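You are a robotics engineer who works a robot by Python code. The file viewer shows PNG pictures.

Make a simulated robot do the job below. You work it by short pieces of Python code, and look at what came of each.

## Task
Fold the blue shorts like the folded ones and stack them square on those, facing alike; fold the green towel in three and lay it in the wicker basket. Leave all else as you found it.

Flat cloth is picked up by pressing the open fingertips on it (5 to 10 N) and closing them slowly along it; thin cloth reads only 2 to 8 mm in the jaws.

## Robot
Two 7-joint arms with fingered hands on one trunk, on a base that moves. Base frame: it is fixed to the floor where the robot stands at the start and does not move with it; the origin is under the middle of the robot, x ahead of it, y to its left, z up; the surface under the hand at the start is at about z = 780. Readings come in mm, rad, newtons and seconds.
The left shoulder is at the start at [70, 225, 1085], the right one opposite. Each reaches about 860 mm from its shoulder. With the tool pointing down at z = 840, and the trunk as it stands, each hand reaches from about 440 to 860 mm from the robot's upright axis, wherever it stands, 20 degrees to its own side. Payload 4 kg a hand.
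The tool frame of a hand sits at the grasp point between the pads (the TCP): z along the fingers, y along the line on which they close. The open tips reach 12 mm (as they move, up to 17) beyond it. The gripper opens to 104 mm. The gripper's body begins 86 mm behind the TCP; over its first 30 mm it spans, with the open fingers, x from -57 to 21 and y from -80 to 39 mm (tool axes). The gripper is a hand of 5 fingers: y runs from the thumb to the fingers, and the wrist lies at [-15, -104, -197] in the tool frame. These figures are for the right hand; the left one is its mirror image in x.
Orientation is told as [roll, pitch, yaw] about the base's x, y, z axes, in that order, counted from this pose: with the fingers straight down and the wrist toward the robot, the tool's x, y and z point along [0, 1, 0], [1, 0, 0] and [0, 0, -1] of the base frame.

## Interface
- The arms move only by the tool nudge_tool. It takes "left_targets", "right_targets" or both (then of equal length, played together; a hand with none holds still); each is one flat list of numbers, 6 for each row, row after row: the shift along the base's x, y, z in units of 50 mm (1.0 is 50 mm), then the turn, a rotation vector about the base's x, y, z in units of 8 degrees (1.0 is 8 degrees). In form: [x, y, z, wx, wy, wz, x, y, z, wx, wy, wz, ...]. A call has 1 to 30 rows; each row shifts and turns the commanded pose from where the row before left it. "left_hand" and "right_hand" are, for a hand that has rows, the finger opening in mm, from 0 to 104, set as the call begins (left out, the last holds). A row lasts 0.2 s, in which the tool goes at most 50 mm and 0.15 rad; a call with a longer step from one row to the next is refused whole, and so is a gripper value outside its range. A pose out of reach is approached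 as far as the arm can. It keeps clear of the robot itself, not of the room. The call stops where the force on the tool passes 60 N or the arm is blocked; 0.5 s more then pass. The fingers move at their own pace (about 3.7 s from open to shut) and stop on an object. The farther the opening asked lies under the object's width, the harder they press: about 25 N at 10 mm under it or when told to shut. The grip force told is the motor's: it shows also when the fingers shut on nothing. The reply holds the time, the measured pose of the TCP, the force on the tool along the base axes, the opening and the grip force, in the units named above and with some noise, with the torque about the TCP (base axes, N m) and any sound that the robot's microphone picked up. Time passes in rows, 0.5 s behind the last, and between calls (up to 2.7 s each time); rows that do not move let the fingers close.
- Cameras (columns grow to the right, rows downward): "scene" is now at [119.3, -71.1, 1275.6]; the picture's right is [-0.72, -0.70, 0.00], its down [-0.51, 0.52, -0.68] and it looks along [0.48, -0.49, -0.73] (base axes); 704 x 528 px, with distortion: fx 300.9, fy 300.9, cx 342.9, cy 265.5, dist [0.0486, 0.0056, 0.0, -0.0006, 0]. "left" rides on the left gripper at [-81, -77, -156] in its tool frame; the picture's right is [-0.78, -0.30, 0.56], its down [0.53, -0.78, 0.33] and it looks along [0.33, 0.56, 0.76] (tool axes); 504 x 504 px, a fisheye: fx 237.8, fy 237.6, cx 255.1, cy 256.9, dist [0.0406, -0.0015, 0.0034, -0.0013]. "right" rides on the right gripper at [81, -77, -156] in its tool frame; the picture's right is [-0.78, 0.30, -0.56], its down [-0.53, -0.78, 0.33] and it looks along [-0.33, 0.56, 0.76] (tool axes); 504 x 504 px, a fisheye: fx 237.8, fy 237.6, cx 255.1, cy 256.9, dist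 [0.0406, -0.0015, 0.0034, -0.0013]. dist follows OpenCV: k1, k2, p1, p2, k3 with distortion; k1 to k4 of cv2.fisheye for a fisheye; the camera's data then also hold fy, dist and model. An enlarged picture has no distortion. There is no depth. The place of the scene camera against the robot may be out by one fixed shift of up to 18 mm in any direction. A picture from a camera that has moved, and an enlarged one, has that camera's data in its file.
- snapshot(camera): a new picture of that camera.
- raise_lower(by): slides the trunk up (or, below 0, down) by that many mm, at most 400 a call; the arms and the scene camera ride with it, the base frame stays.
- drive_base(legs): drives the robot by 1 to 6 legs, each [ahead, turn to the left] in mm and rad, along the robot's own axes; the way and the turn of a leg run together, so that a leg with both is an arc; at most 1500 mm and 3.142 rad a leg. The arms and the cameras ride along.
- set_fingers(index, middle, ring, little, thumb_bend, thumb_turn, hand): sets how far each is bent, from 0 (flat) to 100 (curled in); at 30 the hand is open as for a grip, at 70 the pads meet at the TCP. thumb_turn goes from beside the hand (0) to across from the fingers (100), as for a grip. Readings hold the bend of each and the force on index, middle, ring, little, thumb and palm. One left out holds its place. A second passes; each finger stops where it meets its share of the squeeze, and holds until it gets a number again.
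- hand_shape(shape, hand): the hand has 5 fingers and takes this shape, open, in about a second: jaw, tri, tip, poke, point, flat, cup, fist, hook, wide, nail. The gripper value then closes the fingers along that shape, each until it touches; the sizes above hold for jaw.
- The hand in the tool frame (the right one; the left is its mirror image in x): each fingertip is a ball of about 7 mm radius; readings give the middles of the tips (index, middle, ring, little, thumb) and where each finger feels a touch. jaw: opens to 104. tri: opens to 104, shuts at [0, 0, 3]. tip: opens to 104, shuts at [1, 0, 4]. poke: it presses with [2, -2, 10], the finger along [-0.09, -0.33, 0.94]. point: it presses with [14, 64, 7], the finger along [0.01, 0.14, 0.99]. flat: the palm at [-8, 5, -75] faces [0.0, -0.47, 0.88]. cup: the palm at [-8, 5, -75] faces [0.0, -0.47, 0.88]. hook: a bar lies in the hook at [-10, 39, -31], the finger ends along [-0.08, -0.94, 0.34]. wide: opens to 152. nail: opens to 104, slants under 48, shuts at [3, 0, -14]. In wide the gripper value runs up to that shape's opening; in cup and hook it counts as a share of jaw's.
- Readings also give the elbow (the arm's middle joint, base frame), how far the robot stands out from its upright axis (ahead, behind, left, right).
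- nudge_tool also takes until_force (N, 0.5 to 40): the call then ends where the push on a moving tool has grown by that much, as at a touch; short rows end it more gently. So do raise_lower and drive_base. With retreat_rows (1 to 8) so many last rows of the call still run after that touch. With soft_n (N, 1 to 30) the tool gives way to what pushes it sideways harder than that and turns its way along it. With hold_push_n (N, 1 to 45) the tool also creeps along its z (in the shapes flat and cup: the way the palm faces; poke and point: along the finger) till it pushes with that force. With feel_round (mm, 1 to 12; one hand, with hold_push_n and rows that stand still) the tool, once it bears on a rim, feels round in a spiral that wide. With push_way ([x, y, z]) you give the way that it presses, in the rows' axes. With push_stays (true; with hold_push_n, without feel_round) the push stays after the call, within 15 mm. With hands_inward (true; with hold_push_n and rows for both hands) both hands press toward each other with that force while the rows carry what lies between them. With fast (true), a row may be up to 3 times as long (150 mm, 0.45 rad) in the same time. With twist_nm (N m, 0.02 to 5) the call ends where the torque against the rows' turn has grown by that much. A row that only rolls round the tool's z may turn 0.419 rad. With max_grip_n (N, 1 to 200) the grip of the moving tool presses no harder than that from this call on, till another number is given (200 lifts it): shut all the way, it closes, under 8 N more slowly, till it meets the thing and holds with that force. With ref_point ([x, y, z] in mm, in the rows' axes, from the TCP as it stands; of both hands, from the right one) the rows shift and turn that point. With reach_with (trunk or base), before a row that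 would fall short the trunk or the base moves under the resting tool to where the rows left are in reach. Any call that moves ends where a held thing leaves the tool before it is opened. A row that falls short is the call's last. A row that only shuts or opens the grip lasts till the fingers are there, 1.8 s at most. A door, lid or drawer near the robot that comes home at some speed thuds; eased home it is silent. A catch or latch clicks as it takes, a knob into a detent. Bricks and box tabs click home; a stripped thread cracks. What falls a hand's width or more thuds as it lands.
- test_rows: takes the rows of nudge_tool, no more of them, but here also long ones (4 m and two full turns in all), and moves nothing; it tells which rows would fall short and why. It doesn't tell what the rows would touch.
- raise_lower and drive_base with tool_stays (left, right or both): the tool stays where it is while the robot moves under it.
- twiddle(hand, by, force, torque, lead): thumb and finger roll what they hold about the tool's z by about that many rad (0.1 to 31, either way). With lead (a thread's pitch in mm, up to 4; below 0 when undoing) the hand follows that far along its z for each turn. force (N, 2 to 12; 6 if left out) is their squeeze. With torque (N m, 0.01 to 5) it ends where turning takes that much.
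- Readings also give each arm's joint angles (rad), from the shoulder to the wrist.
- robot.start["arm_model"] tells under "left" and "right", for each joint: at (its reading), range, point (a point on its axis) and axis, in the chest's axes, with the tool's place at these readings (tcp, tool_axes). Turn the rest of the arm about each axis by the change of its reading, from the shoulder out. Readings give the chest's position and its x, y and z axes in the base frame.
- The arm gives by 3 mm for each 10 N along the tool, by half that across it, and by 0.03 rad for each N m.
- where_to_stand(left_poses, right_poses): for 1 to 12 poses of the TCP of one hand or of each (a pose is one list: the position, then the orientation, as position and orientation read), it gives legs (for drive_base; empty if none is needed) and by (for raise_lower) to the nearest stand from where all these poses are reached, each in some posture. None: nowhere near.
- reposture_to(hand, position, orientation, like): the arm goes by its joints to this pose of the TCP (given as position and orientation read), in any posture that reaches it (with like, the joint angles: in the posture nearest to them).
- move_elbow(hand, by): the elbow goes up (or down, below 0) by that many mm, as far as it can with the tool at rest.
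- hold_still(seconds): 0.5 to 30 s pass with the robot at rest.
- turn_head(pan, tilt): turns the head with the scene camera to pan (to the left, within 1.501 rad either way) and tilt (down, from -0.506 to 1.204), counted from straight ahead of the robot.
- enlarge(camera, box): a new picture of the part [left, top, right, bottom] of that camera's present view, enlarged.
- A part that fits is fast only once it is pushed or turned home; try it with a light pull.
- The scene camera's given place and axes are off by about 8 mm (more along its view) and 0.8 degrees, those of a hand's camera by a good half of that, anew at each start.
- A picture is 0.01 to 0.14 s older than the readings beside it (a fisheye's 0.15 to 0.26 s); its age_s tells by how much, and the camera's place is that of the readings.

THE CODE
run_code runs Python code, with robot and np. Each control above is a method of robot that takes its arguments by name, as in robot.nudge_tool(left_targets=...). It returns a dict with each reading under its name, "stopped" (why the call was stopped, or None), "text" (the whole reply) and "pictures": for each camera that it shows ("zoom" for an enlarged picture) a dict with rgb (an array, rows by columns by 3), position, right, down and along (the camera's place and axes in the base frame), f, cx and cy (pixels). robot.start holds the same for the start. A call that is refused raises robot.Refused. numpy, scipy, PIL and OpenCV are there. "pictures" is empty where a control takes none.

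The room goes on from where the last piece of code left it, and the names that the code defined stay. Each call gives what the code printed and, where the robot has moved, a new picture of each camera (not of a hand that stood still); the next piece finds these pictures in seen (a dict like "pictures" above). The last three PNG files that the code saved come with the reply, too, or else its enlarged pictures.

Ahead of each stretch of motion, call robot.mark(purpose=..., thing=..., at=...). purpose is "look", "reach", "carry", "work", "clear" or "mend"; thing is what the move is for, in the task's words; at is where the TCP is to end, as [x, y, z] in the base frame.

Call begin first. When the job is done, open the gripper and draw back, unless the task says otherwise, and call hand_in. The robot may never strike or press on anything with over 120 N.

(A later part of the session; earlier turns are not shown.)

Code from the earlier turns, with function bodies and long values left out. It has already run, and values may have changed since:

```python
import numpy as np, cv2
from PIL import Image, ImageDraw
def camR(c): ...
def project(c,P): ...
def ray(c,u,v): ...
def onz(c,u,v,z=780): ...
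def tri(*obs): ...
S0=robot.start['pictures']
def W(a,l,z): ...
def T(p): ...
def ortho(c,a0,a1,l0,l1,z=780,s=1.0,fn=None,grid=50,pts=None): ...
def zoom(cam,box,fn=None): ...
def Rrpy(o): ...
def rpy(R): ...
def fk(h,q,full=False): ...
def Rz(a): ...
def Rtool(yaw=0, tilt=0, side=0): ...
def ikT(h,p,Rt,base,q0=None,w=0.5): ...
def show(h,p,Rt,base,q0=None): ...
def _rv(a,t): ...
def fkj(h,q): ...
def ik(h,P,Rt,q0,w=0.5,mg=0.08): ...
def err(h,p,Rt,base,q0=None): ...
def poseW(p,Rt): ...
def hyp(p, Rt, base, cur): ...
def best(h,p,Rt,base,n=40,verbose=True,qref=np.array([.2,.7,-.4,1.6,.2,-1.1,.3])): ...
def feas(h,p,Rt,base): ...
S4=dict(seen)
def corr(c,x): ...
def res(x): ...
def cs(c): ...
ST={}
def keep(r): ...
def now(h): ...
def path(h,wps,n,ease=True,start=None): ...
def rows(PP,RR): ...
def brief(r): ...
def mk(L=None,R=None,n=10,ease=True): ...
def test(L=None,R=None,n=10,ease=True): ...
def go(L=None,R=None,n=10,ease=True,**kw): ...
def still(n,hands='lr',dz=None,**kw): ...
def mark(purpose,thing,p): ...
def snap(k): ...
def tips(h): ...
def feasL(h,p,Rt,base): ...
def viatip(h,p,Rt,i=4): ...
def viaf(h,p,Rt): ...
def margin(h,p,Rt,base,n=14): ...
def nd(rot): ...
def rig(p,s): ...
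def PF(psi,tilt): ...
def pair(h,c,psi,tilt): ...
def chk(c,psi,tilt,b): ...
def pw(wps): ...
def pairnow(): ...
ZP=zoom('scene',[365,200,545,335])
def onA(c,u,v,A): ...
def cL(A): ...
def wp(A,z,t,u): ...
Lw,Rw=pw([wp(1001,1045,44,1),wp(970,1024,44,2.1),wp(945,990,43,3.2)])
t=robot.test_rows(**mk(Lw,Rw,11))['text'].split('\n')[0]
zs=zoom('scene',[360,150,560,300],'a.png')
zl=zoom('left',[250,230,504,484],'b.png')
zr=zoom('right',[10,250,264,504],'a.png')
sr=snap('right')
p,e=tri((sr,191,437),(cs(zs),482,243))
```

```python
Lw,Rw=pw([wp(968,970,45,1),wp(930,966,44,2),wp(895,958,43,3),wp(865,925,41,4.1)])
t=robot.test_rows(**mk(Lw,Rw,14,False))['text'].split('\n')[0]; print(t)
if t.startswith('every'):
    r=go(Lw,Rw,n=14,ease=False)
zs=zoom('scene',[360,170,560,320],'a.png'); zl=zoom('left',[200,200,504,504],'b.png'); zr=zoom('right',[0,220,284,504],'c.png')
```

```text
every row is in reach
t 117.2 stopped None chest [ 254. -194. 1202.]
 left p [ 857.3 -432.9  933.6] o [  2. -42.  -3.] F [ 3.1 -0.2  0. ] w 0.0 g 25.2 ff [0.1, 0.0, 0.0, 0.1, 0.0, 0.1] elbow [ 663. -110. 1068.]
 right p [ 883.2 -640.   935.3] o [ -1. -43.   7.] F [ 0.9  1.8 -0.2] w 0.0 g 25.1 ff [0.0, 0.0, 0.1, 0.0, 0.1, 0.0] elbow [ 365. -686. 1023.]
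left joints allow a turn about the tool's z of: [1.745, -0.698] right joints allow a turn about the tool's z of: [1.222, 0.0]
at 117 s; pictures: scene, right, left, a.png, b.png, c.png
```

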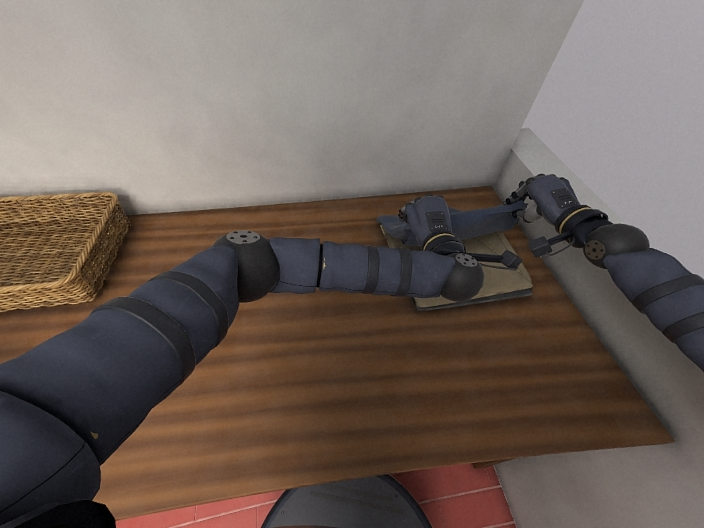

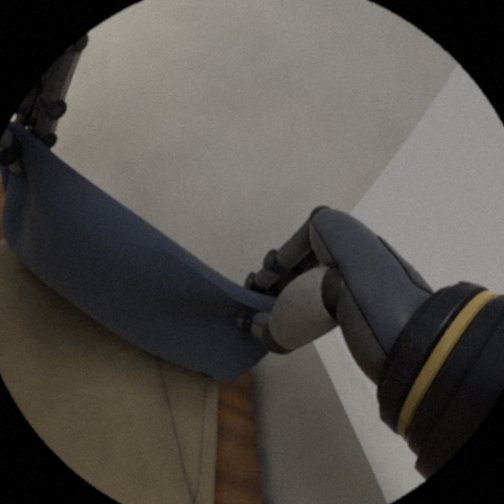

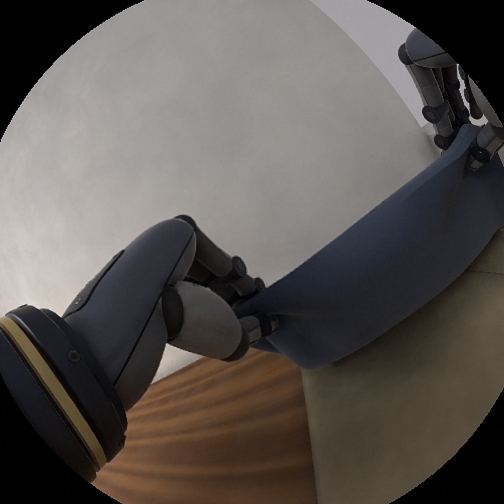

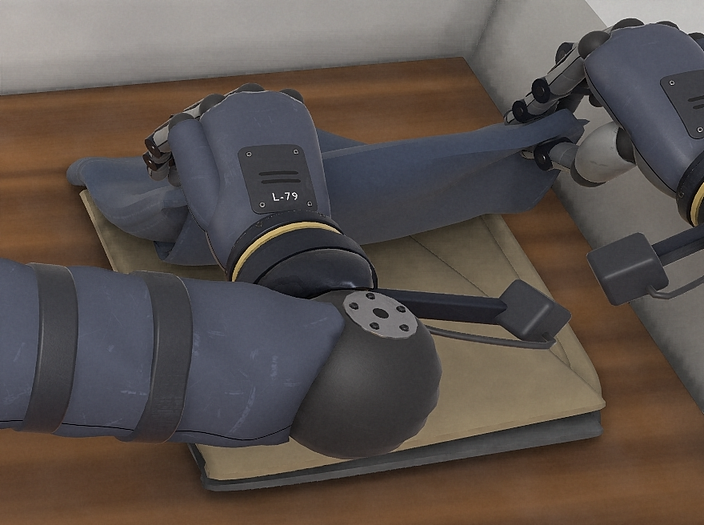

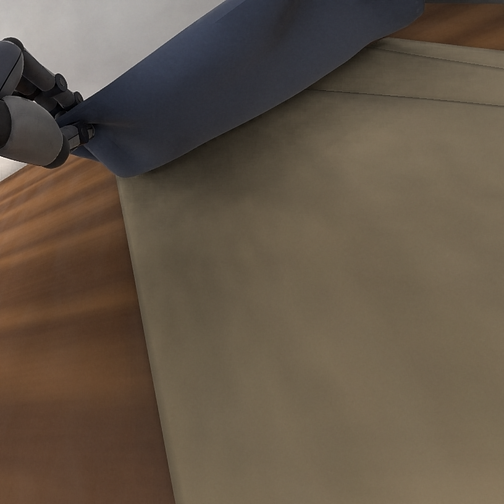

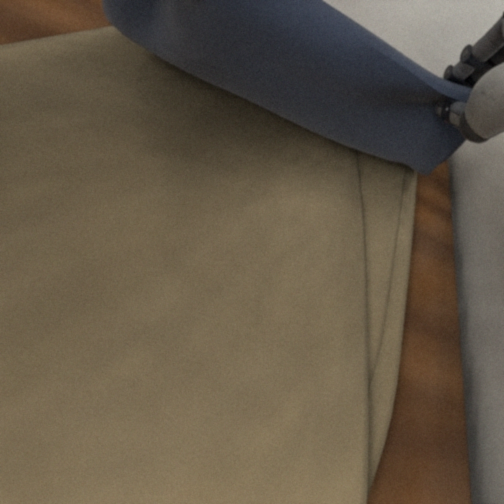

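```python
Lw,Rw=pw([wp(822,878,39,1)])
r=go(Lw,Rw,n=6,ease=False); print(r['right_joint angles'])
q=np.array(r['right_joint angles']); b=(254,-194,-15.7,1202)
for A,z,t in ((795,850,37),(772,830,35),(772,830,25)):
    p,R=pair('right',(A,cL(A),z),5.5,t); q,e,er,el=ikT('right',p,R,b,q); print(q,el.round())
```

```text
t 119.1 stopped None chest [ 253. -194. 1201.]
 left p [ 816.2 -437.6  886.6] o [  2. -40.  -3.] F [ 2.9 -0.3  2.6] w 0.0 g 25.3 ff [0.0, 0.0, 0.0, 0.0, 0.1, 0.0] elbow [ 637. -114. 1025.]
 right p [ 840.6 -643.4  887.5] o [ -1. -40.   6.] F [1.6 1.9 1.9] w 0.0 g 25.1 ff [0.0, 0.1, 0.0, 0.0, 0.1, 0.0] elbow [ 328. -692. 1011.]
left joints allow a turn about the tool's z of: [1.92, -0.524] right joints allow a turn about the tool's z of: [0.0, 0.0]
[0.567, 0.824, -0.742, 1.445, 0.995, -0.127, -0.04]
[ 0.49  0.87 -0.74  1.47  0.99 -0.09 -0.04] [ 308. -695. 1011.]
[ 0.42  0.9  -0.73  1.5   0.99 -0.08 -0.03] [ 292. -697. 1011.]
[ 0.49  0.87 -0.7   1.51  0.97 -0.35 -0.01] [ 307. -697. 1014.]
at 120 s; pictures: scene, right, left
```

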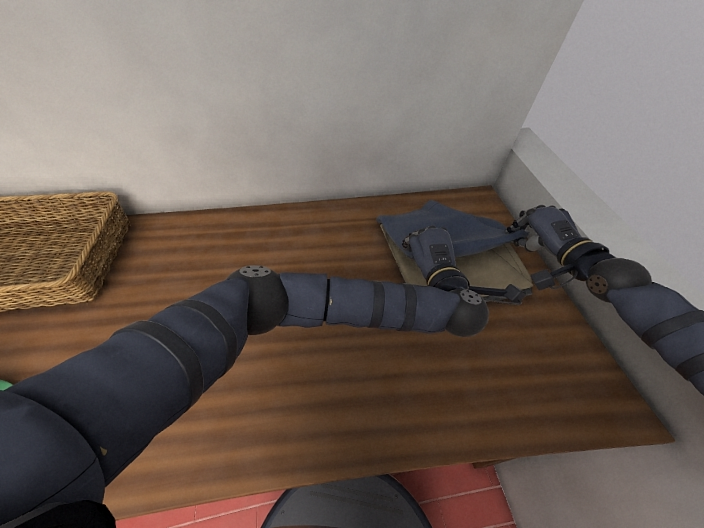

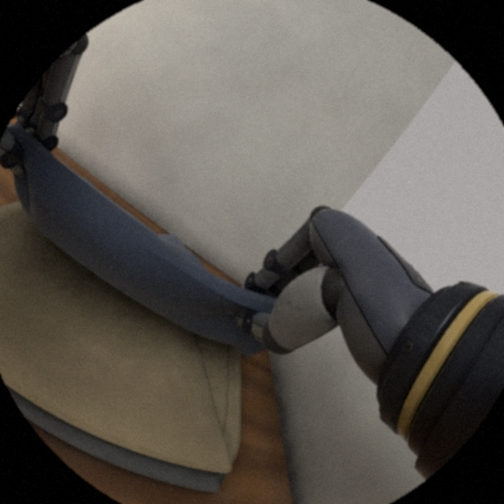

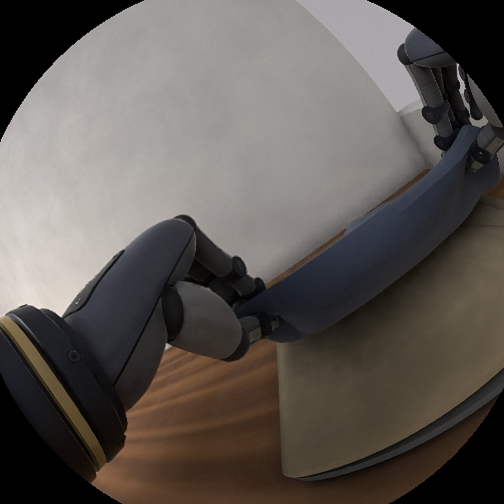

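```python
Lw,Rw=pw([wp(792,846,36,1),wp(776,829,34,1.7)])
r=go(Lw,Rw,n=7)
pile=[(981,-379),(998,-570),(955,-577),(716,-409),(738,-683),(936,-673),(921,-689)]
zs=zoom('scene',[360,180,560,330],'a.png')
ortho(cs(zs),650,1100,-780,-330,z=816,s=2,fn='b.png',pts=pile)
```

```text
t 125.1 stopped None chest [ 254. -194. 1202.]
 left p [ 770.6 -441.5  837.3] o [  1. -35.  -2.] F [ 4.4 -1.3  3.9] w 0.0 g 25.2 ff [0.0, 0.0, 0.0, 0.1, 0.1, 0.1] elbow [ 606. -118.  991.]
 right p [ 795.8 -647.7  838.9] o [ -1. -36.   7.] F [1.3 1.5 2.6] w 0.0 g 25.1 ff [0.0, 0.0, 0.0, 0.0, 0.1, 0.0] elbow [ 298. -699. 1015.]
left joints allow a turn about the tool's z of: [1.92, -0.349] right joints allow a turn about the tool's z of: [0.0, 0.0]
at 126 s; pictures: scene, right, left, a.png, b.png
```

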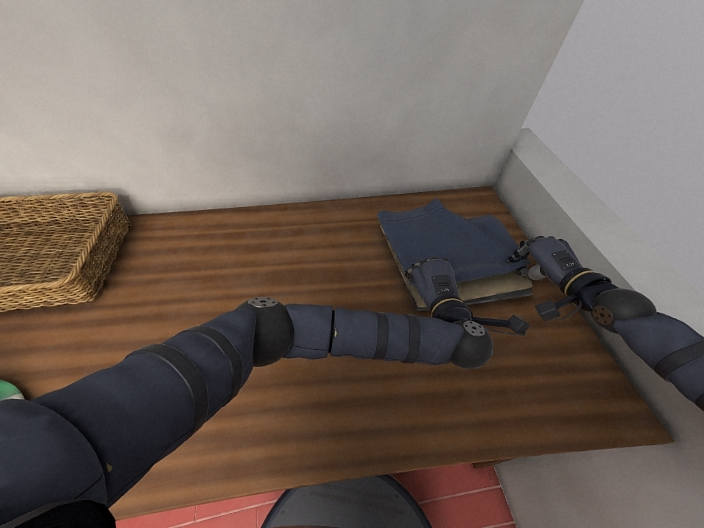

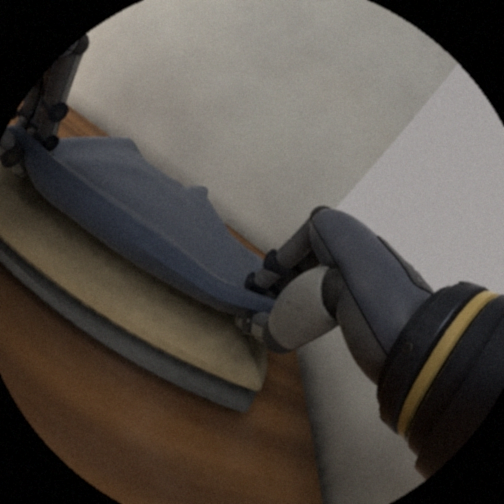

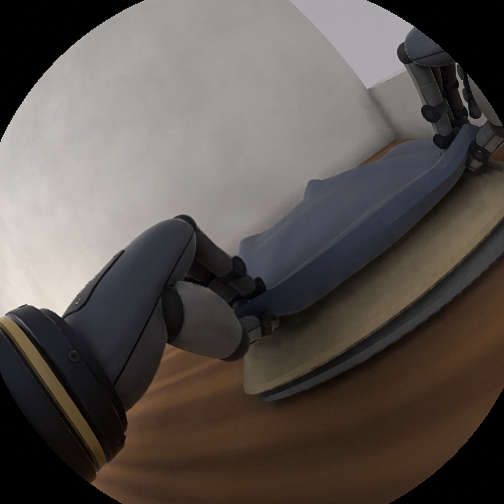

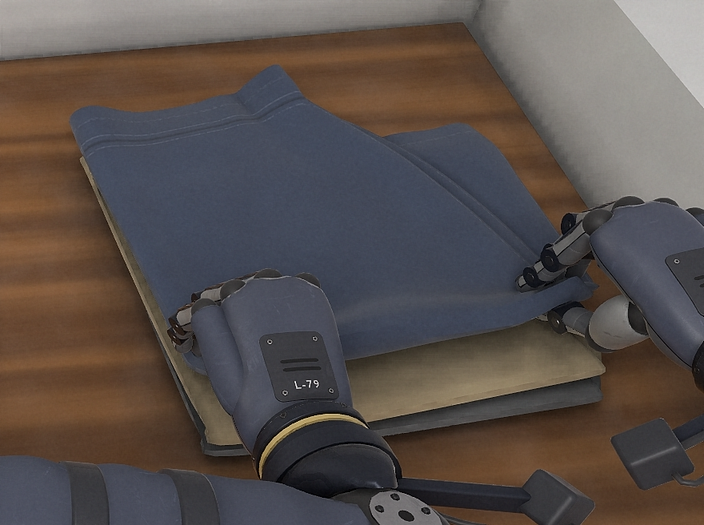

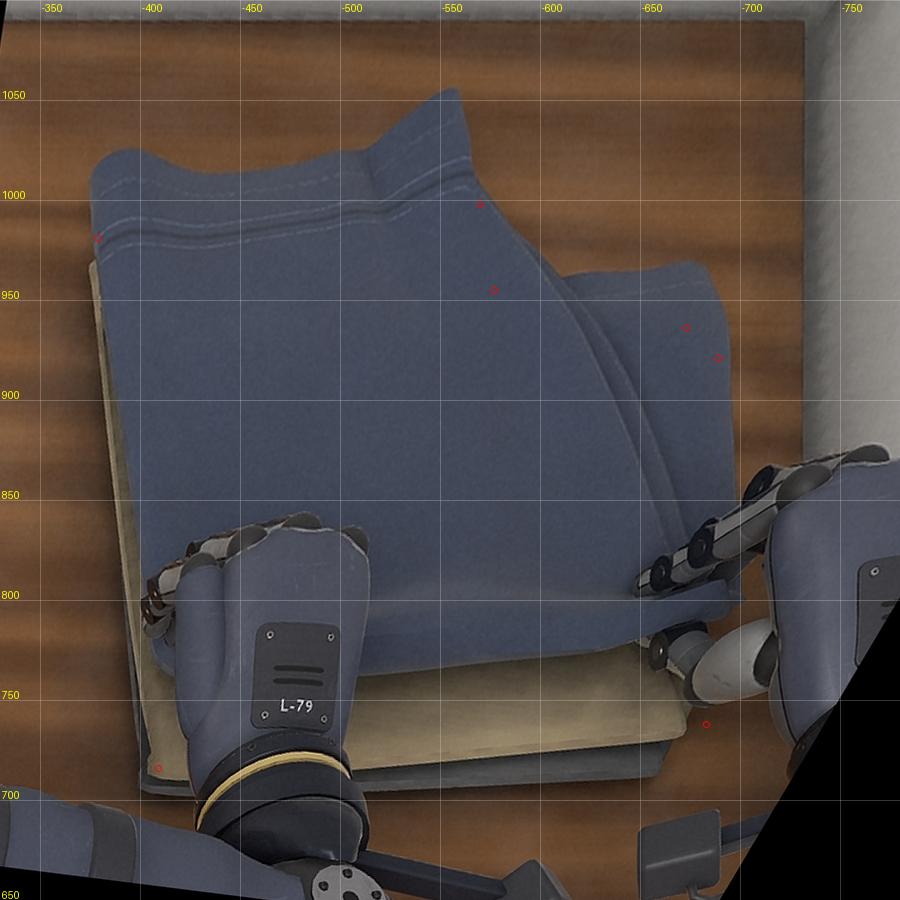

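```python
Lw,Rw=pw([((755,cL(755)+2,829),5.5,44,1)])
t=robot.test_rows(**mk(Lw,Rw,6))['text'].split('\n')[0]; print(t)
r=go(Lw,Rw,n=6)
zs=zoom('scene',[360,180,560,330],'a.png')
ortho(cs(zs),650,1100,-780,-330,z=818,s=2,fn='b.png',pts=pile)
print(tips('left'),tips('right'))
```

```text
every row is in reach
t 127.8 stopped None chest [ 254. -194. 1202.]
 left p [ 747.8 -442.1  836.3] o [  3. -45.  -4.] F [4.5 0.2 4.3] w 0.0 g 25.0 ff [0.1, 0.0, 0.0, 0.0, 0.1, 0.0] elbow [ 577. -122.  965.]
 right p [ 772.7 -648.5  839. ] o [ -1. -45.   7.] F [1.2 2.3 1.7] w 0.0 g 25.1 ff [0.0, 0.0, 0.1, 0.0, 0.1, 0.1] elbow [ 269. -698. 1008.]
left joints allow a turn about the tool's z of: [3.316, -0.175] right joints allow a turn about the tool's z of: [0.873, -4.712]
[[ 752.44 -449.73  834.92]
 [ 752.26 -429.87  833.84]
 [ 747.53 -414.12  836.53]
 [ 742.2  -399.5   848.02]
 [ 739.7  -444.54  823.37]] [[ 771.01 -642.45  834.95]
 [ 774.36 -661.01  835.3 ]
 [ 776.08 -676.76  839.07]
 [ 769.77 -692.    850.02]
 [ 760.26 -652.75  822.9 ]]
at 128 s; pictures: scene, right, left, a.png, b.png
```

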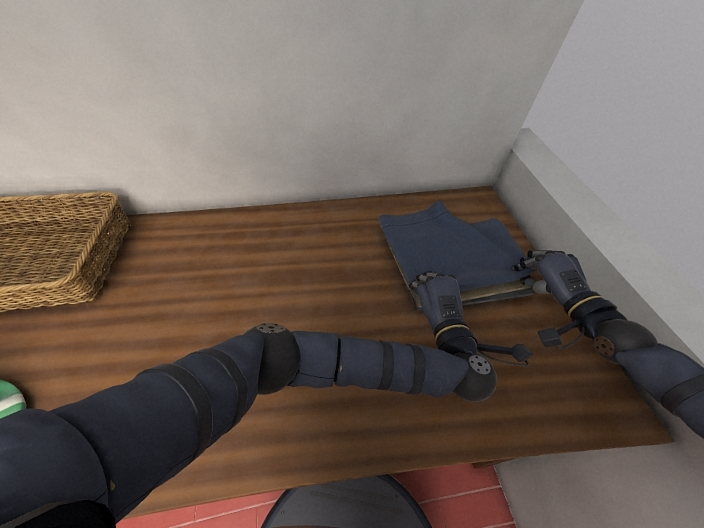

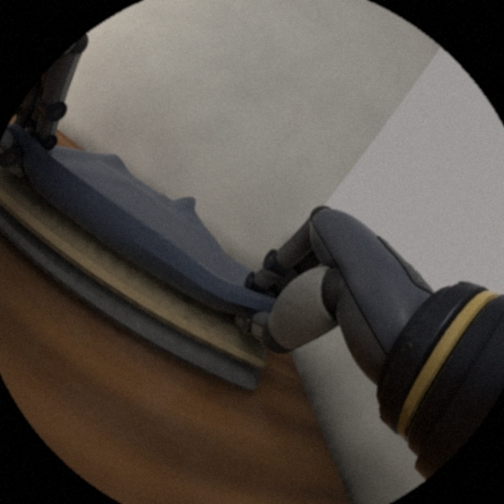

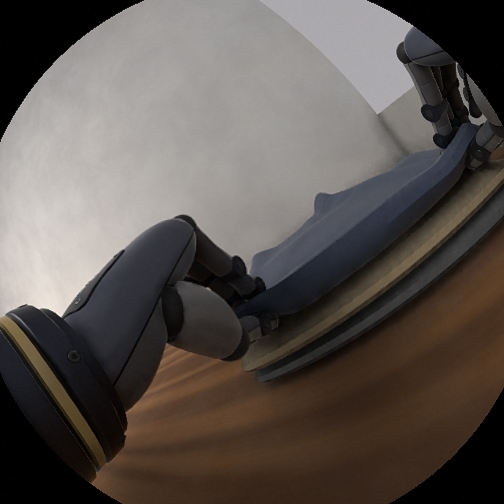

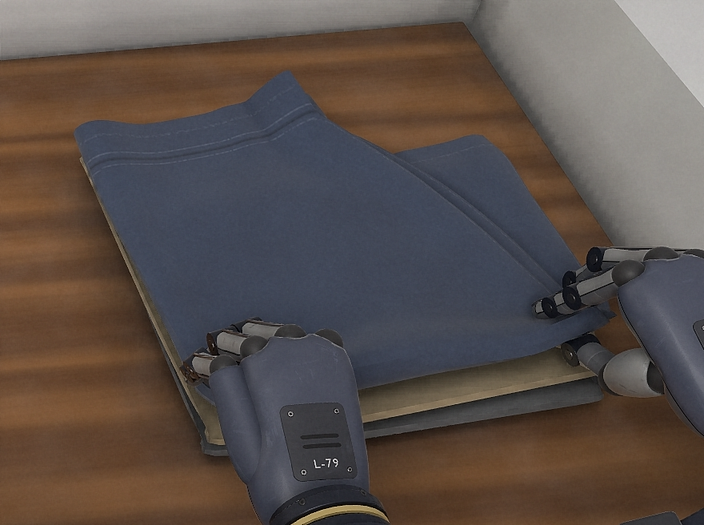

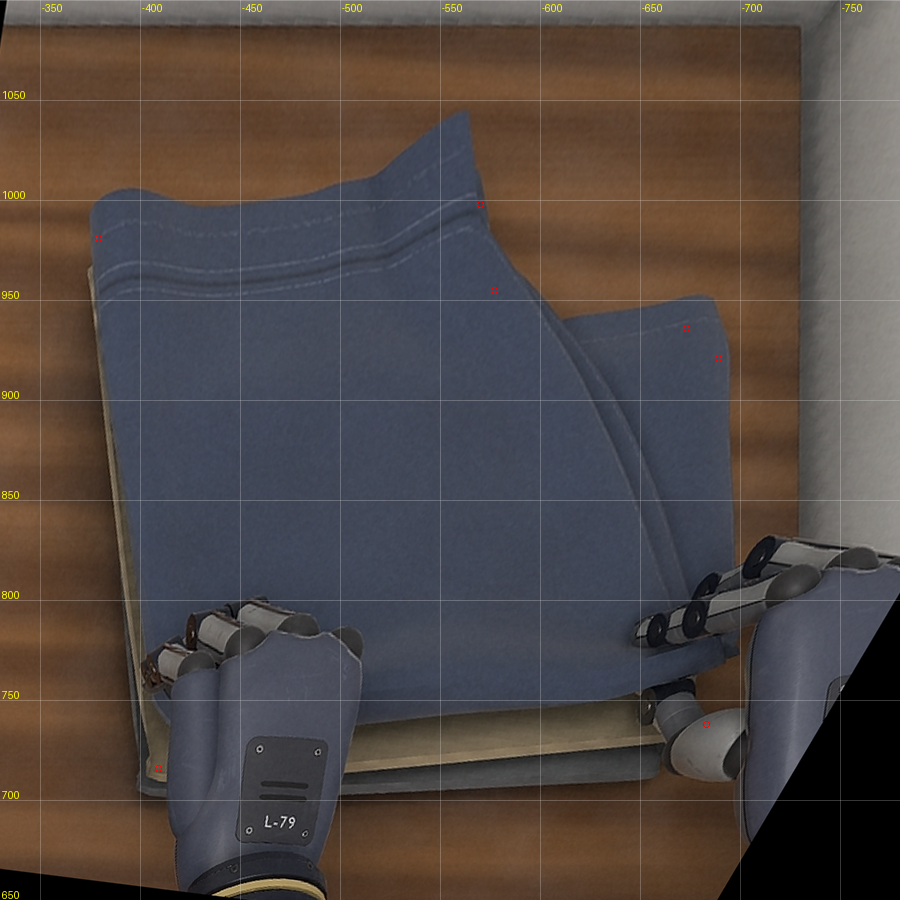

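```python
mark('clear','blue shorts',(690,-655,860))
Lw,Rw=pw([((751,cL(751)+2,829),5.5,44,1),((750,cL(750)+2,831),5.5,44,3),((700,cL(700)+2,832),5.5,42,6),((675,cL(675)+2,850),5.5,36,8)])
print(robot.test_rows(**mk(Lw,Rw,14,False))['text'].split('\n')[0])
r=go(Lw,Rw,n=14,ease=False,left_hand=44,right_hand=44)
zs=zoom('scene',[360,180,560,330],'a.png')
ortho(cs(zs),650,1100,-780,-330,z=820,s=2,fn='b.png',pts=pile)
zl=zoom('left',[180,60,504,384],'c.png')
```

```text
every row is in reach
t 131.0 stopped None chest [ 253. -194. 1202.]
 left p [ 668.  -449.4  858. ] o [  1. -37.  -3.] F [2.9 0.4 2.1] w 45.1 g 0.0 ff [0.0, 0.0, 0.0, 0.0, 0.0, 0.0] elbow [ 544. -129.  945.]
 right p [ 693.5 -656.   859.4] o [ -1. -37.   6.] F [1.4 0.1 1.1] w 43.5 g 0.0 ff [0.1, 0.0, 0.0, 0.1, 0.0, 0.1] elbow [ 192. -702. 1027.]
left joints allow a turn about the tool's z of: [3.491, 0.0] right joints allow a turn about the tool's z of: [1.047, 0.0]
at 131 s; pictures: scene, right, left, a.png, b.png, c.png
```

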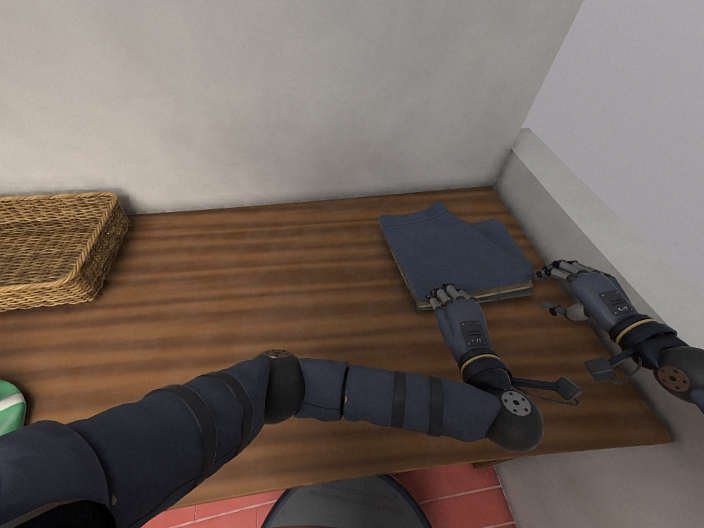

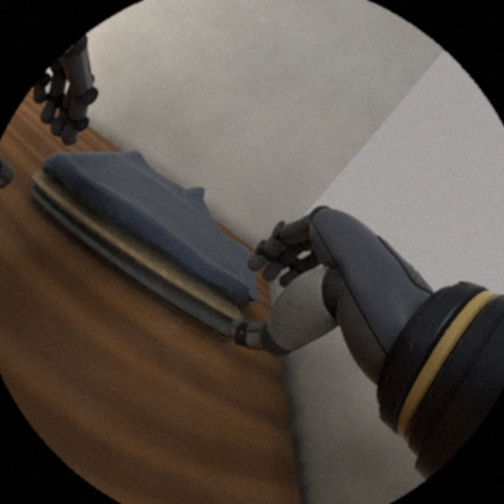

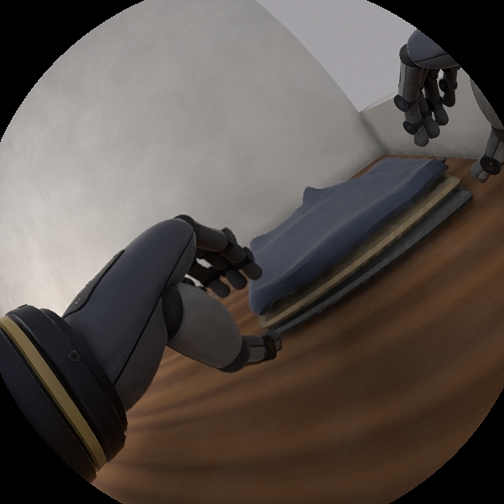

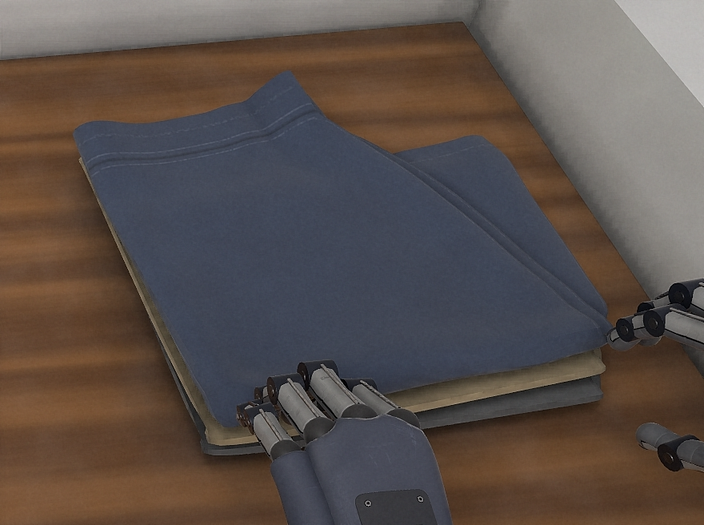

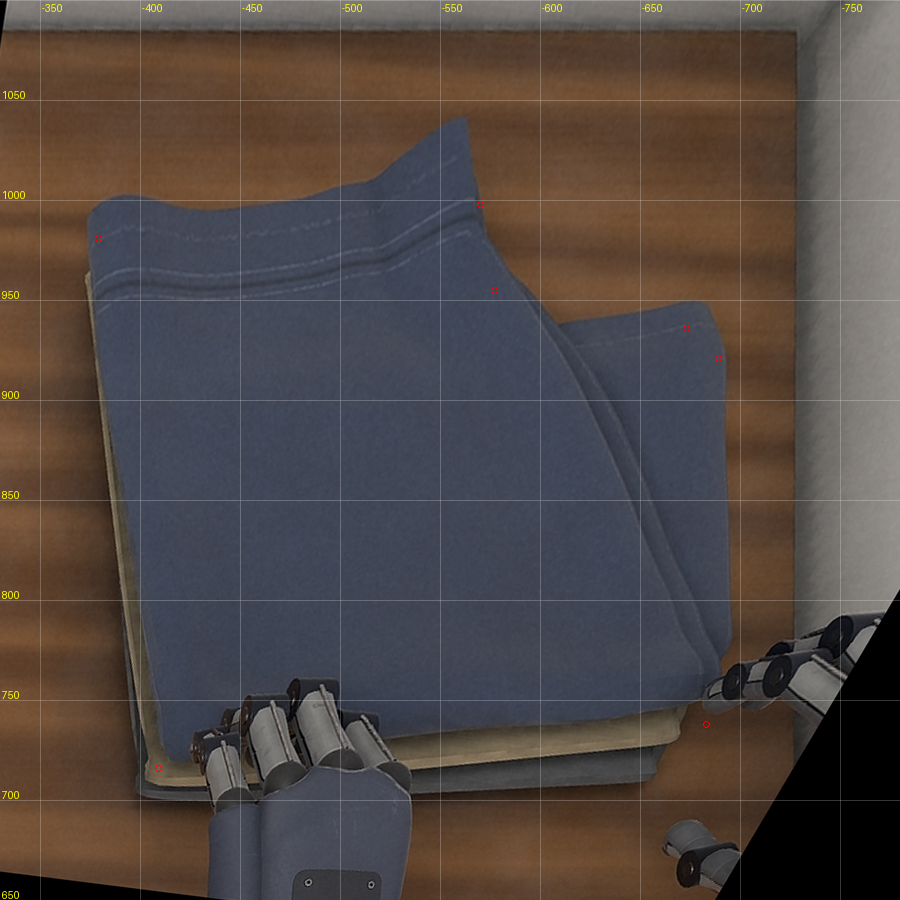

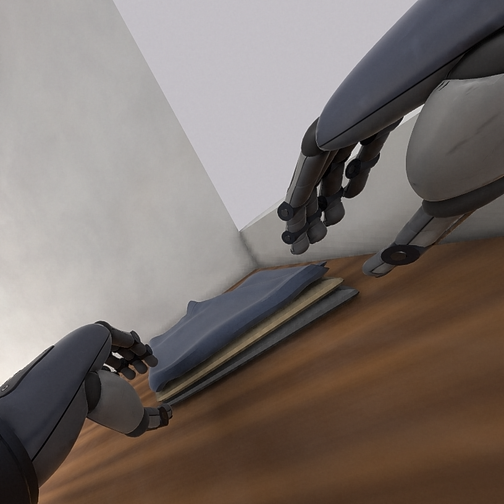

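```python
zl=zoom('left',[270,150,370,250],'a.png'); zr=zoom('right',[150,150,250,250],'b.png'); zs=zoom('scene',[410,185,480,238],'c.png')
sl=snap('left'); sr=snap('right')
p,e=tri((sl,312,187),(sr,201,187)); print(T(p),e)
```

```text
[ 897.53 -546.81  863.47] [4.3, 4.3]
at 131 s; pictures: a.png, b.png, c.png
```

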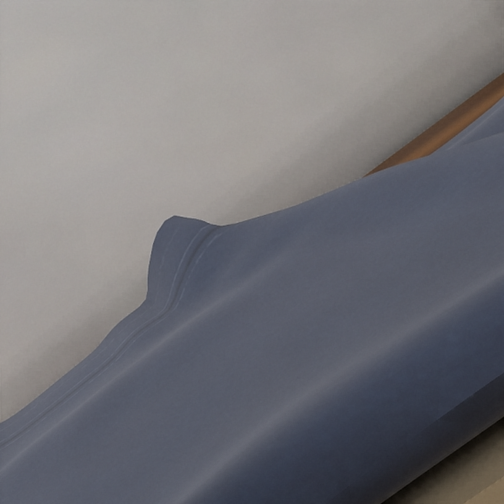

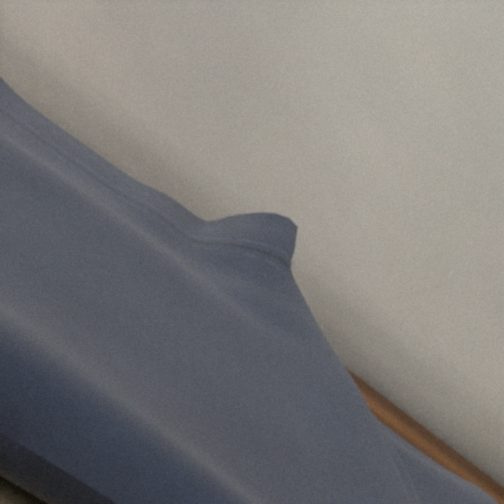

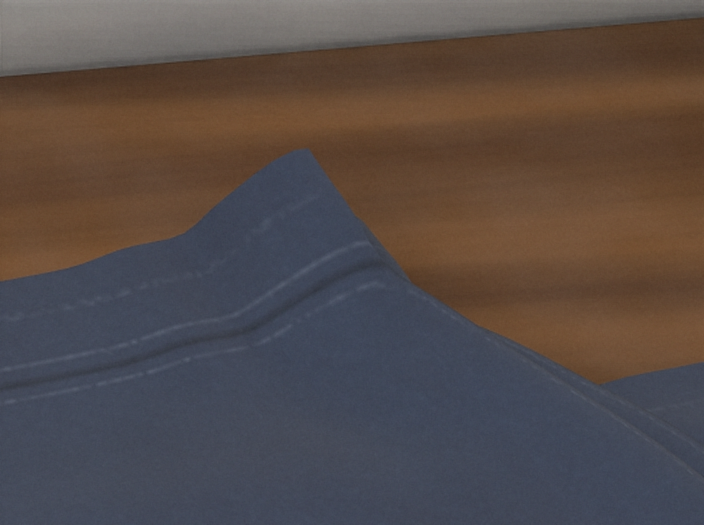

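```python
for nm,ob in dict(peakL=((zl,174,216),(cs(zs),300,150)),peakR=((zr,290,220),(cs(zs),307,150)),baseL=((zl,146,300),(cs(zs),186,234)),baseR=((zr,207,221),(cs(zs),186,234)),seamR=((zr,290,260),(cs(zs),385,262))).items():
    p,e=tri(*ob); print(nm,T(p).round(),e)
```

```text
peakL [1016. -547.  842.] [0.1, 0.1]
peakR [1004. -542.  851.] [1.5, 1.5]
baseL [1008. -516.  821.] [1.5, 1.5]
baseR [1002. -513.  827.] [0.2, 0.2]
seamR [ 967. -553.  843.] [0.2, 0.2]
at 131 s; pictures: none, as the robot has not moved
```

```python
def crop(c,box,s,fn):
    I=Image.fromarray(c['rgb']).crop(box); I.resize((I.width*s,I.height*s),Image.BICUBIC).save(fn)
crop(S0['left'],(290,140,490,280),5,'a.png'); crop(S0['scene'],(90,200,260,295),6,'b.png'); crop(S4['left'],(130,340,280,470),6,'c.png')
for nm,ob in dict(rimNR=((cs(S0['scene']),270,167),(S0['left'],478,92)),rimNL=((cs(S0['scene']),114,160),(S0['left'],295,95)),botNR=((cs(S0['scene']),270,196),(S0['left'],476,123))).items():
    p,e=tri(*ob); print(nm,T(p).round(),e)
```

```text
rimNR [852. 300. 861.] [5.2, 5.2]
rimNL [837. 694. 875.] [1.1, 1.1]
botNR [822. 303. 800.] [1.9, 1.9]
at 131 s; pictures: a.png, b.png, c.png
```

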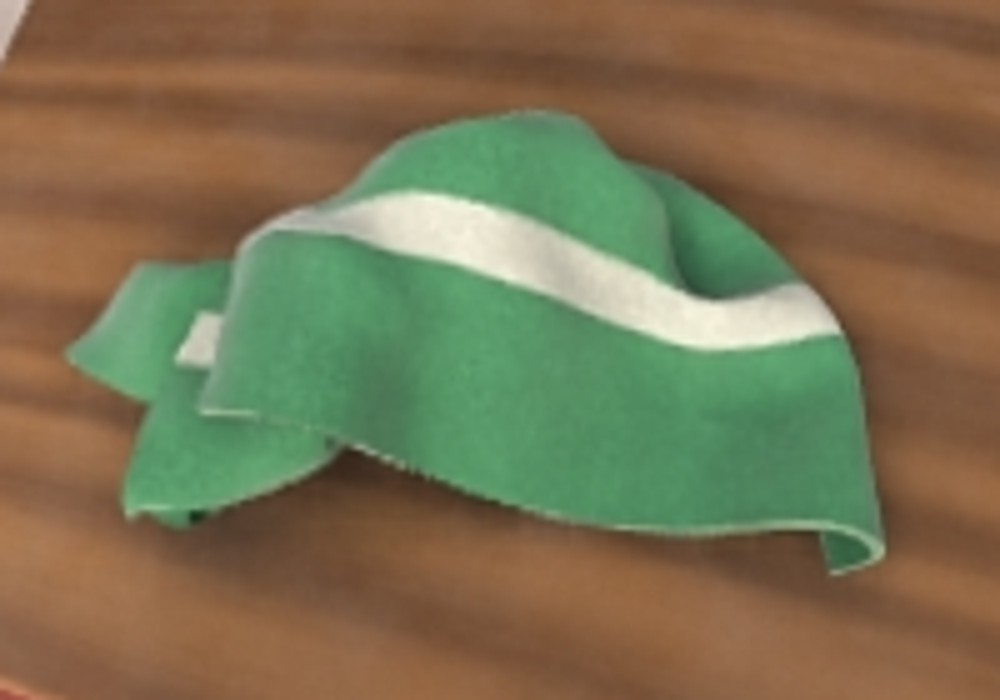

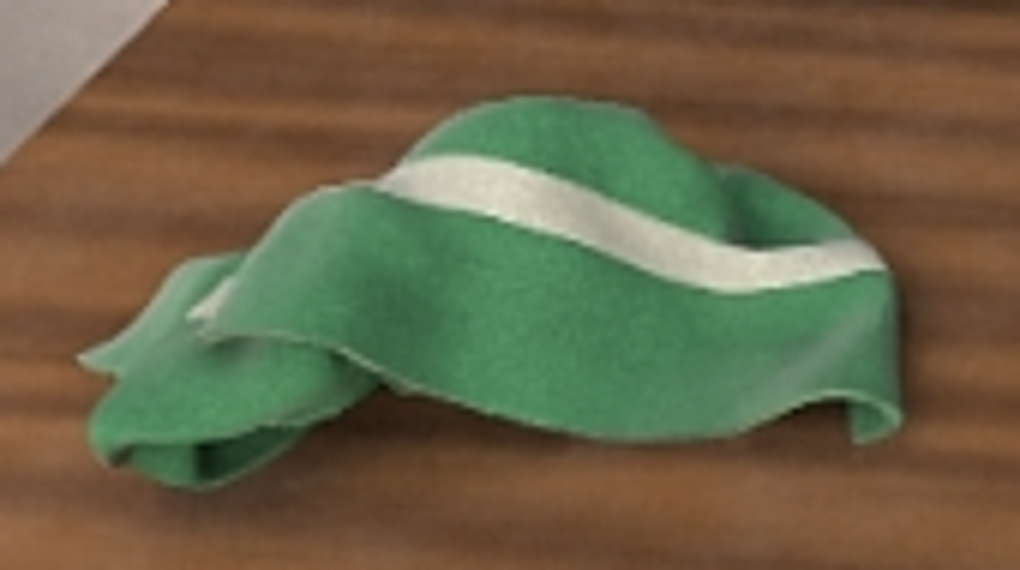

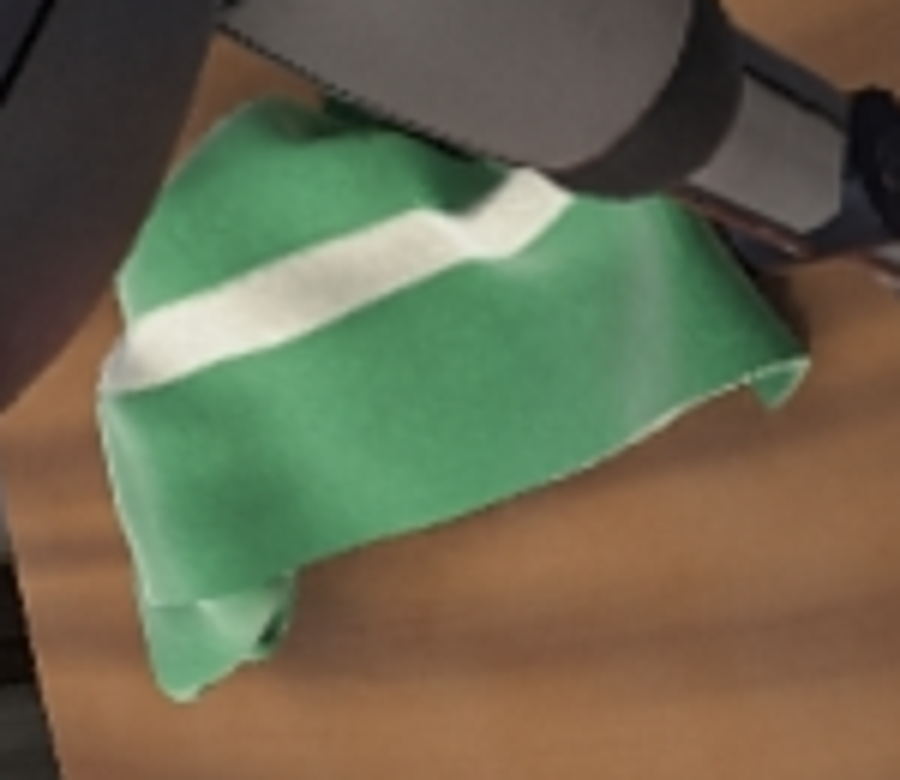

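```python
A_=lambda x,y:(S0['left'],290+x/5-.4,140+y/5-.4); B_=lambda x,y:(cs(S0['scene']),90+x/6-.4,200+y/6-.4); C_=lambda x,y:(S4['left'],130+x/6-.4,340+y/6-.4)
for nm,ob in dict(c1=(A_(200,410),B_(200,338),C_(146,603)),c2=(A_(833,573),B_(855,443),C_(774,408)),curl=(A_(885,552),B_(903,420),C_(808,362)),other=(A_(66,355),B_(78,357)),lump=(A_(127,517),B_(95,445),C_(178,700)),stripeR=(A_(705,348),B_(735,292),C_(490,258))).items():
    p,e=tri(*ob); print(nm,T(p).round(),e)
# edge curve by matching along epipolar lines
eA=np.array([(200,410),(260,413),(335,440),(420,472),(500,502),(580,521),(660,529),(740,527),(810,521),(860,530),(885,552)])
eC=np.array([(146,603),(215,597),(295,570),(400,535),(500,502),(590,463),(650,430),(700,398),(750,375),(790,362),(808,362)])
eB=np.array([(200,338),(270,334),(340,350),(400,385),(480,410),(560,430),(640,440),(720,434),(790,408),(840,394),(880,398),(903,420)])
from scipy.interpolate import interp1d
fB=interp1d(np.linspace(0,1,len(eB)),eB.T); fC=interp1d(np.linspace(0,1,len(eC)),eC.T); EDGE=[]
for a in eA:
    bst=None
    for s in np.linspace(0,1,80):
        p,e=tri(A_(*a),B_(*fB(s))); uv=project(S4['left'],p); q=(uv+.4-[130,340])*6
        dc=np.min(np.linalg.norm(fC(np.linspace(0,1,100)).T-q,axis=1))/6
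        sc=e[0]+dc*.7
        if bst is None or sc<bst[0]: bst=(sc,T(p))
    EDGE.append(bst[1]); print(bst[1].round(),round(bst[0],1))
print(np.linalg.norm(np.diff(EDGE,axis=0),axis=1).sum())
```

```text
c1 [533. 519. 845.] [2.2, 3.6, 1.6]
c2 [548. 322. 789.] [1.3, 0.9, 0.6]
curl [557. 307. 793.] [1.9, 0.8, 1.3]
other [572. 614. 787.] [1.3, 1.3]
lump [498. 540. 829.] [1.3, 2.5, 1.8]
stripeR [604. 378. 809.] [2.1, 3.1, 2.5]
[538. 525. 837.] 4.4
[537. 503. 842.] 2.5
[534. 477. 841.] 0.7
[538. 456. 817.] 1.5
[541. 431. 800.] 0.9
[545. 406. 789.] 1.2
[550. 380. 787.] 1.7
[555. 355. 793.] 1.6
[560. 333. 798.] 2.4
[557. 319. 805.] 1.7
[556. 308. 798.] 0.8
243.18232552775297
at 131 s; pictures: none, as the robot has not moved
```

```python
for b in [(135,230,20,1200),(135,230,30,1200),(110,230,25,1200),(135,230,25,1260)]:
    print(b)
    for h,p,R in [('left',(555,495,848),Rtool(-8,40)),('right',(578,335,808),Rtool(22,40)),('left',(510,503,900),Rtool(-8,40)),('right',(535,318,880),Rtool(22,40))]:
        best(h,p,R,b,n=14)
print(ST['r']['left_joint angles'],ST['r']['right_joint angles'])
```

```text
(135, 230, 20, 1200)
left (555, 495, 848) (135, 230, 20, 1200) [-0.11  0.56 -0.47  2.08  0.02 -0.37  0.43] elbow [ 53. 619. 916.] n 13
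right (578, 335, 808) (135, 230, 20, 1200) [-0.08  0.34 -0.87  1.98 -1.06 -0.94  1.28] elbow [297. -52. 884.] n 12
left (510, 503, 900) (135, 230, 20, 1200) [-0.24  0.66 -0.34  2.31  0.1  -0.47  0.41] elbow [ 13. 636. 939.] n 12
right (535, 318, 880) (135, 230, 20, 1200) [-0.11  0.39 -0.96  2.27 -1.02 -1.13  1.1 ] elbow [294. -70. 890.] n 12
(135, 230, 30, 1200)
left (555, 495, 848) (135, 230, 30, 1200) [ 0.11  0.5  -0.69  1.97  0.13 -0.38  0.32] elbow [ 51. 610. 907.] n 13
right (578, 335, 808) (135, 230, 30, 1200) [-0.19  0.44 -0.78  2.06 -1.12 -1.04  1.38] elbow [333. -61. 898.] n 12
left (510, 503, 900) (135, 230, 30, 1200) [ 0.05  0.63 -0.63  2.21  0.16 -0.5   0.39] elbow [ 15. 635. 928.] n 13
right (535, 318, 880) (135, 230, 30, 1200) [-0.24  0.47 -0.86  2.34 -1.1  -1.2   1.19] elbow [324. -77. 905.] n 12
(110, 230, 25, 1200)
left (555, 495, 848) (110, 230, 25, 1200) [ 0.06  0.47 -0.58  1.96  0.16 -0.39  0.28] elbow [ 51. 606. 903.] n 13
right (578, 335, 808) (110, 230, 25, 1200) [-0.1   0.39 -0.79  1.99 -1.03 -0.95  1.31] elbow [302. -54. 890.] n 12
left (510, 503, 900) (110, 230, 25, 1200) [-0.03  0.58 -0.49  2.2   0.2  -0.52  0.31] elbow [ 14. 626. 919.] n 13
right (535, 318, 880) (110, 230, 25, 1200) [-0.13  0.45 -0.86  2.29 -0.98 -1.14  1.14] elbow [298. -72. 897.] n 12
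(135, 230, 25, 1260)
left (555, 495, 848) (135, 230, 25, 1260) [-0.03  0.48 -0.59  1.84  0.02 -0.2   0.37] elbow [ 49. 596. 962.] n 12
right (578, 335, 808) (135, 230, 25, 1260) [ 0.02  0.47 -1.06  1.82 -1.14 -1.1   1.63] elbow [365. -59. 958.] n 12
left (510, 503, 900) (135, 230, 25, 1260) [-0.16  0.6  -0.5   2.1   0.08 -0.31  0.35] elbow [  4. 614. 983.] n 13
right (535, 318, 880) (135, 230, 25, 1260) [-0.05  0.53 -1.09  2.13 -1.12 -1.23  1.43] elbow [353. -84. 966.] n 12
[0.639, -0.192, -1.538, 1.447, -0.672, -1.847, 1.553] [-0.047, 1.037, -0.332, 1.798, 1.07, -0.07, -0.134]
at 131 s; pictures: none, as the robot has not moved
```

```python
def basenow():
    r=ST['r']; c=T(r['chest position']); ax=T(r['chest axes'][0]); return c[0],c[1],np.degrees(np.arctan2(ax[1],ax[0])),c[2]
def viabase(p,Rt,bt):
    b=basenow(); M=Rz(np.radians(b[2]-bt[2])); q=M@(np.array([p[0]-bt[0],p[1]-bt[1],0]))+[b[0],b[1],p[2]]; return q,M@Rt
bt=(130,225,25)
PL=viabase((525,505,935),Rtool(-8,38),bt); PR=viabase((555,305,915),Rtool(22,38),bt); print(PL[0],PR[0])
pl,Rl=now('left'); pr,Rr=now('right')
Lw=[(pl+[0,40,40],Rtool(-12,37),1),(*PL,4)]; Rw=[(pr+[-10,25,35],Rtool(3,37),1),(*PR,4)]
t=robot.test_rows(**mk(Lw,Rw,12))['text'].split('\n')[0]; print(t)
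mark('reach','green towel',(578,335,808))
if t.startswith('every'):
    r=go(Lw,Rw,n=12); print(r['left_joint angles'],r['right_joint angles'],r['stands out'])
ZF=zoom('scene',[360,180,560,330],'a.png')
```

```text
[ 735.07 -241.56  935.  ] [ 626.74 -412.34  915.  ]
every row is in reach
t 134.7 stopped None chest [ 253. -194. 1202.]
 left p [ 735.6 -241.9  934.6] o [ -0. -38. -49.] F [ 1.7 -0.8  1.2] w 45.1 g 0.2 ff [0.0, 0.1, 0.0, 0.0, 0.0, 0.1] elbow [ 594.  226. 1081.]
 right p [ 627.2 -412.8  915.3] o [ -0. -38. -19.] F [-0.2  1.   1.2] w 43.5 g 0.1 ff [0.1, 0.0, 0.1, 0.0, 0.1, 0.0] elbow [ 137. -367.  902.]
left joints allow a turn about the tool's z of: [5.236, -1.92] right joints allow a turn about the tool's z of: [0.0, -5.76]
[0.857, 1.03, -1.473, 2.29, -0.382, -0.709, 1.485] [-0.473, -0.054, -0.452, 2.405, -0.744, -0.745, 0.45] [530.0, 270.0, 560.0, 310.0]
at 135 s; pictures: scene, right, left, a.png
```

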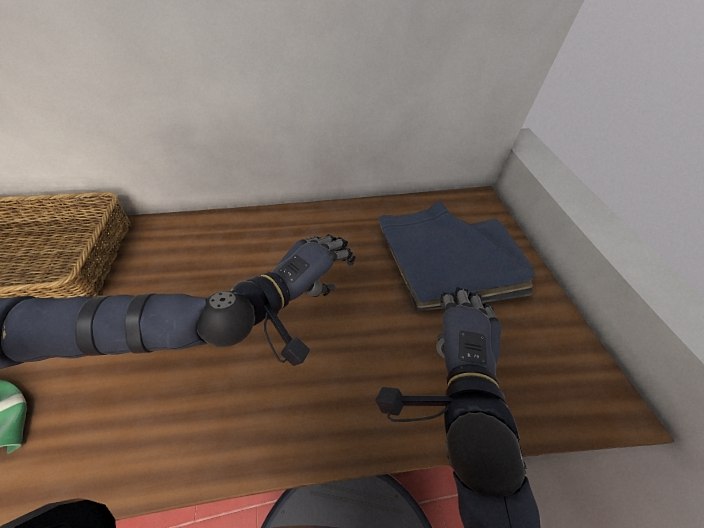

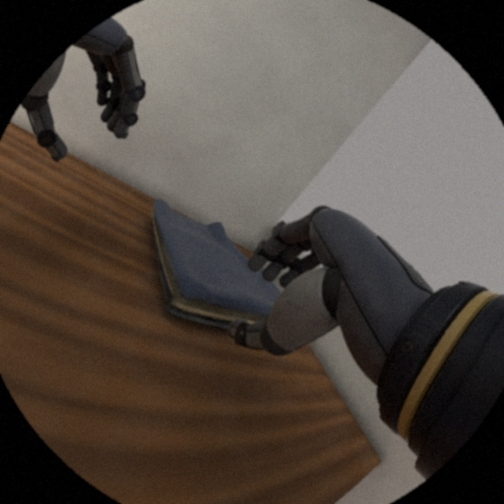

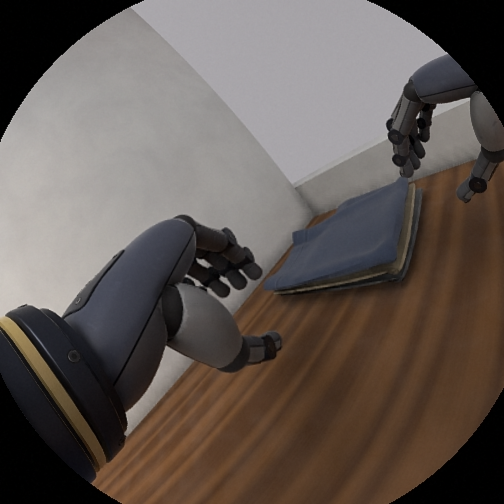

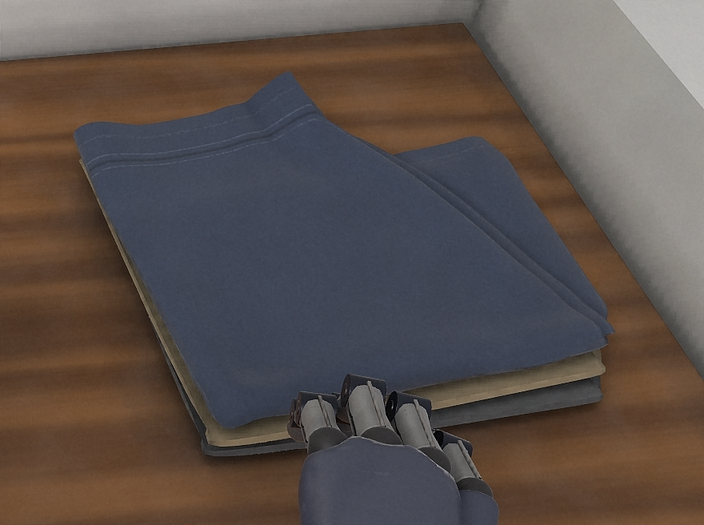

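```python
r=keep(robot.move_elbow(hand='left',by=-135)); brief(r); print(r['stands out'],r['left_joint angles'])
b=basenow(); Rarc=110; h1=-81.0
a1=b[0]-Rarc*(np.sin(np.radians(-h1))-np.sin(np.radians(-b[2]))); l1=b[1]+Rarc*(np.cos(np.radians(b[2]))-np.cos(np.radians(h1)))
d2=(225-l1)/np.sin(np.radians(-h1)); print(a1,l1,d2,a1-d2*np.cos(np.radians(h1)))
legs=[[float(-Rarc*np.radians(b[2]-h1)),float(np.radians(h1-b[2]))],[float(-d2),0.],[0.,float(np.radians(25-h1))]]
print(legs)
if r['stands out'][2]<500:
    r=keep(robot.drive_base(legs=legs)); brief(r); print(basenow())
```

```text
t 136.6 stopped None chest [ 254. -194. 1202.]
 left p [ 736.1 -242.3  934.3] o [ -0. -38. -49.] F [ 2.9 -1.2  1.9] w 45.1 g 0.0 ff [0.0, 0.0, 0.0, 0.0, 0.0, 0.1] elbow [479. 190. 947.]
 right p [ 627.5 -412.9  915.1] o [ -0. -38. -19.] F [1.1 0.7 1.3] w 43.5 g 0.1 ff [0.0, 0.0, 0.1, 0.1, 0.0, 0.0] elbow [ 137. -367.  901.]

[530.0, 270.0, 510.0, 310.0] [0.098, 0.707, -0.562, 2.288, 0.178, -0.639, 0.496]
175.03150777129594 -105.3248574947797 334.4423983943563 122.71319009170301
[[-124.95201657852088, -1.135927423441099], [-334.4423983943563, 0.0], [0.0, 1.8500490071139892]]
at 137 s; pictures: scene
```

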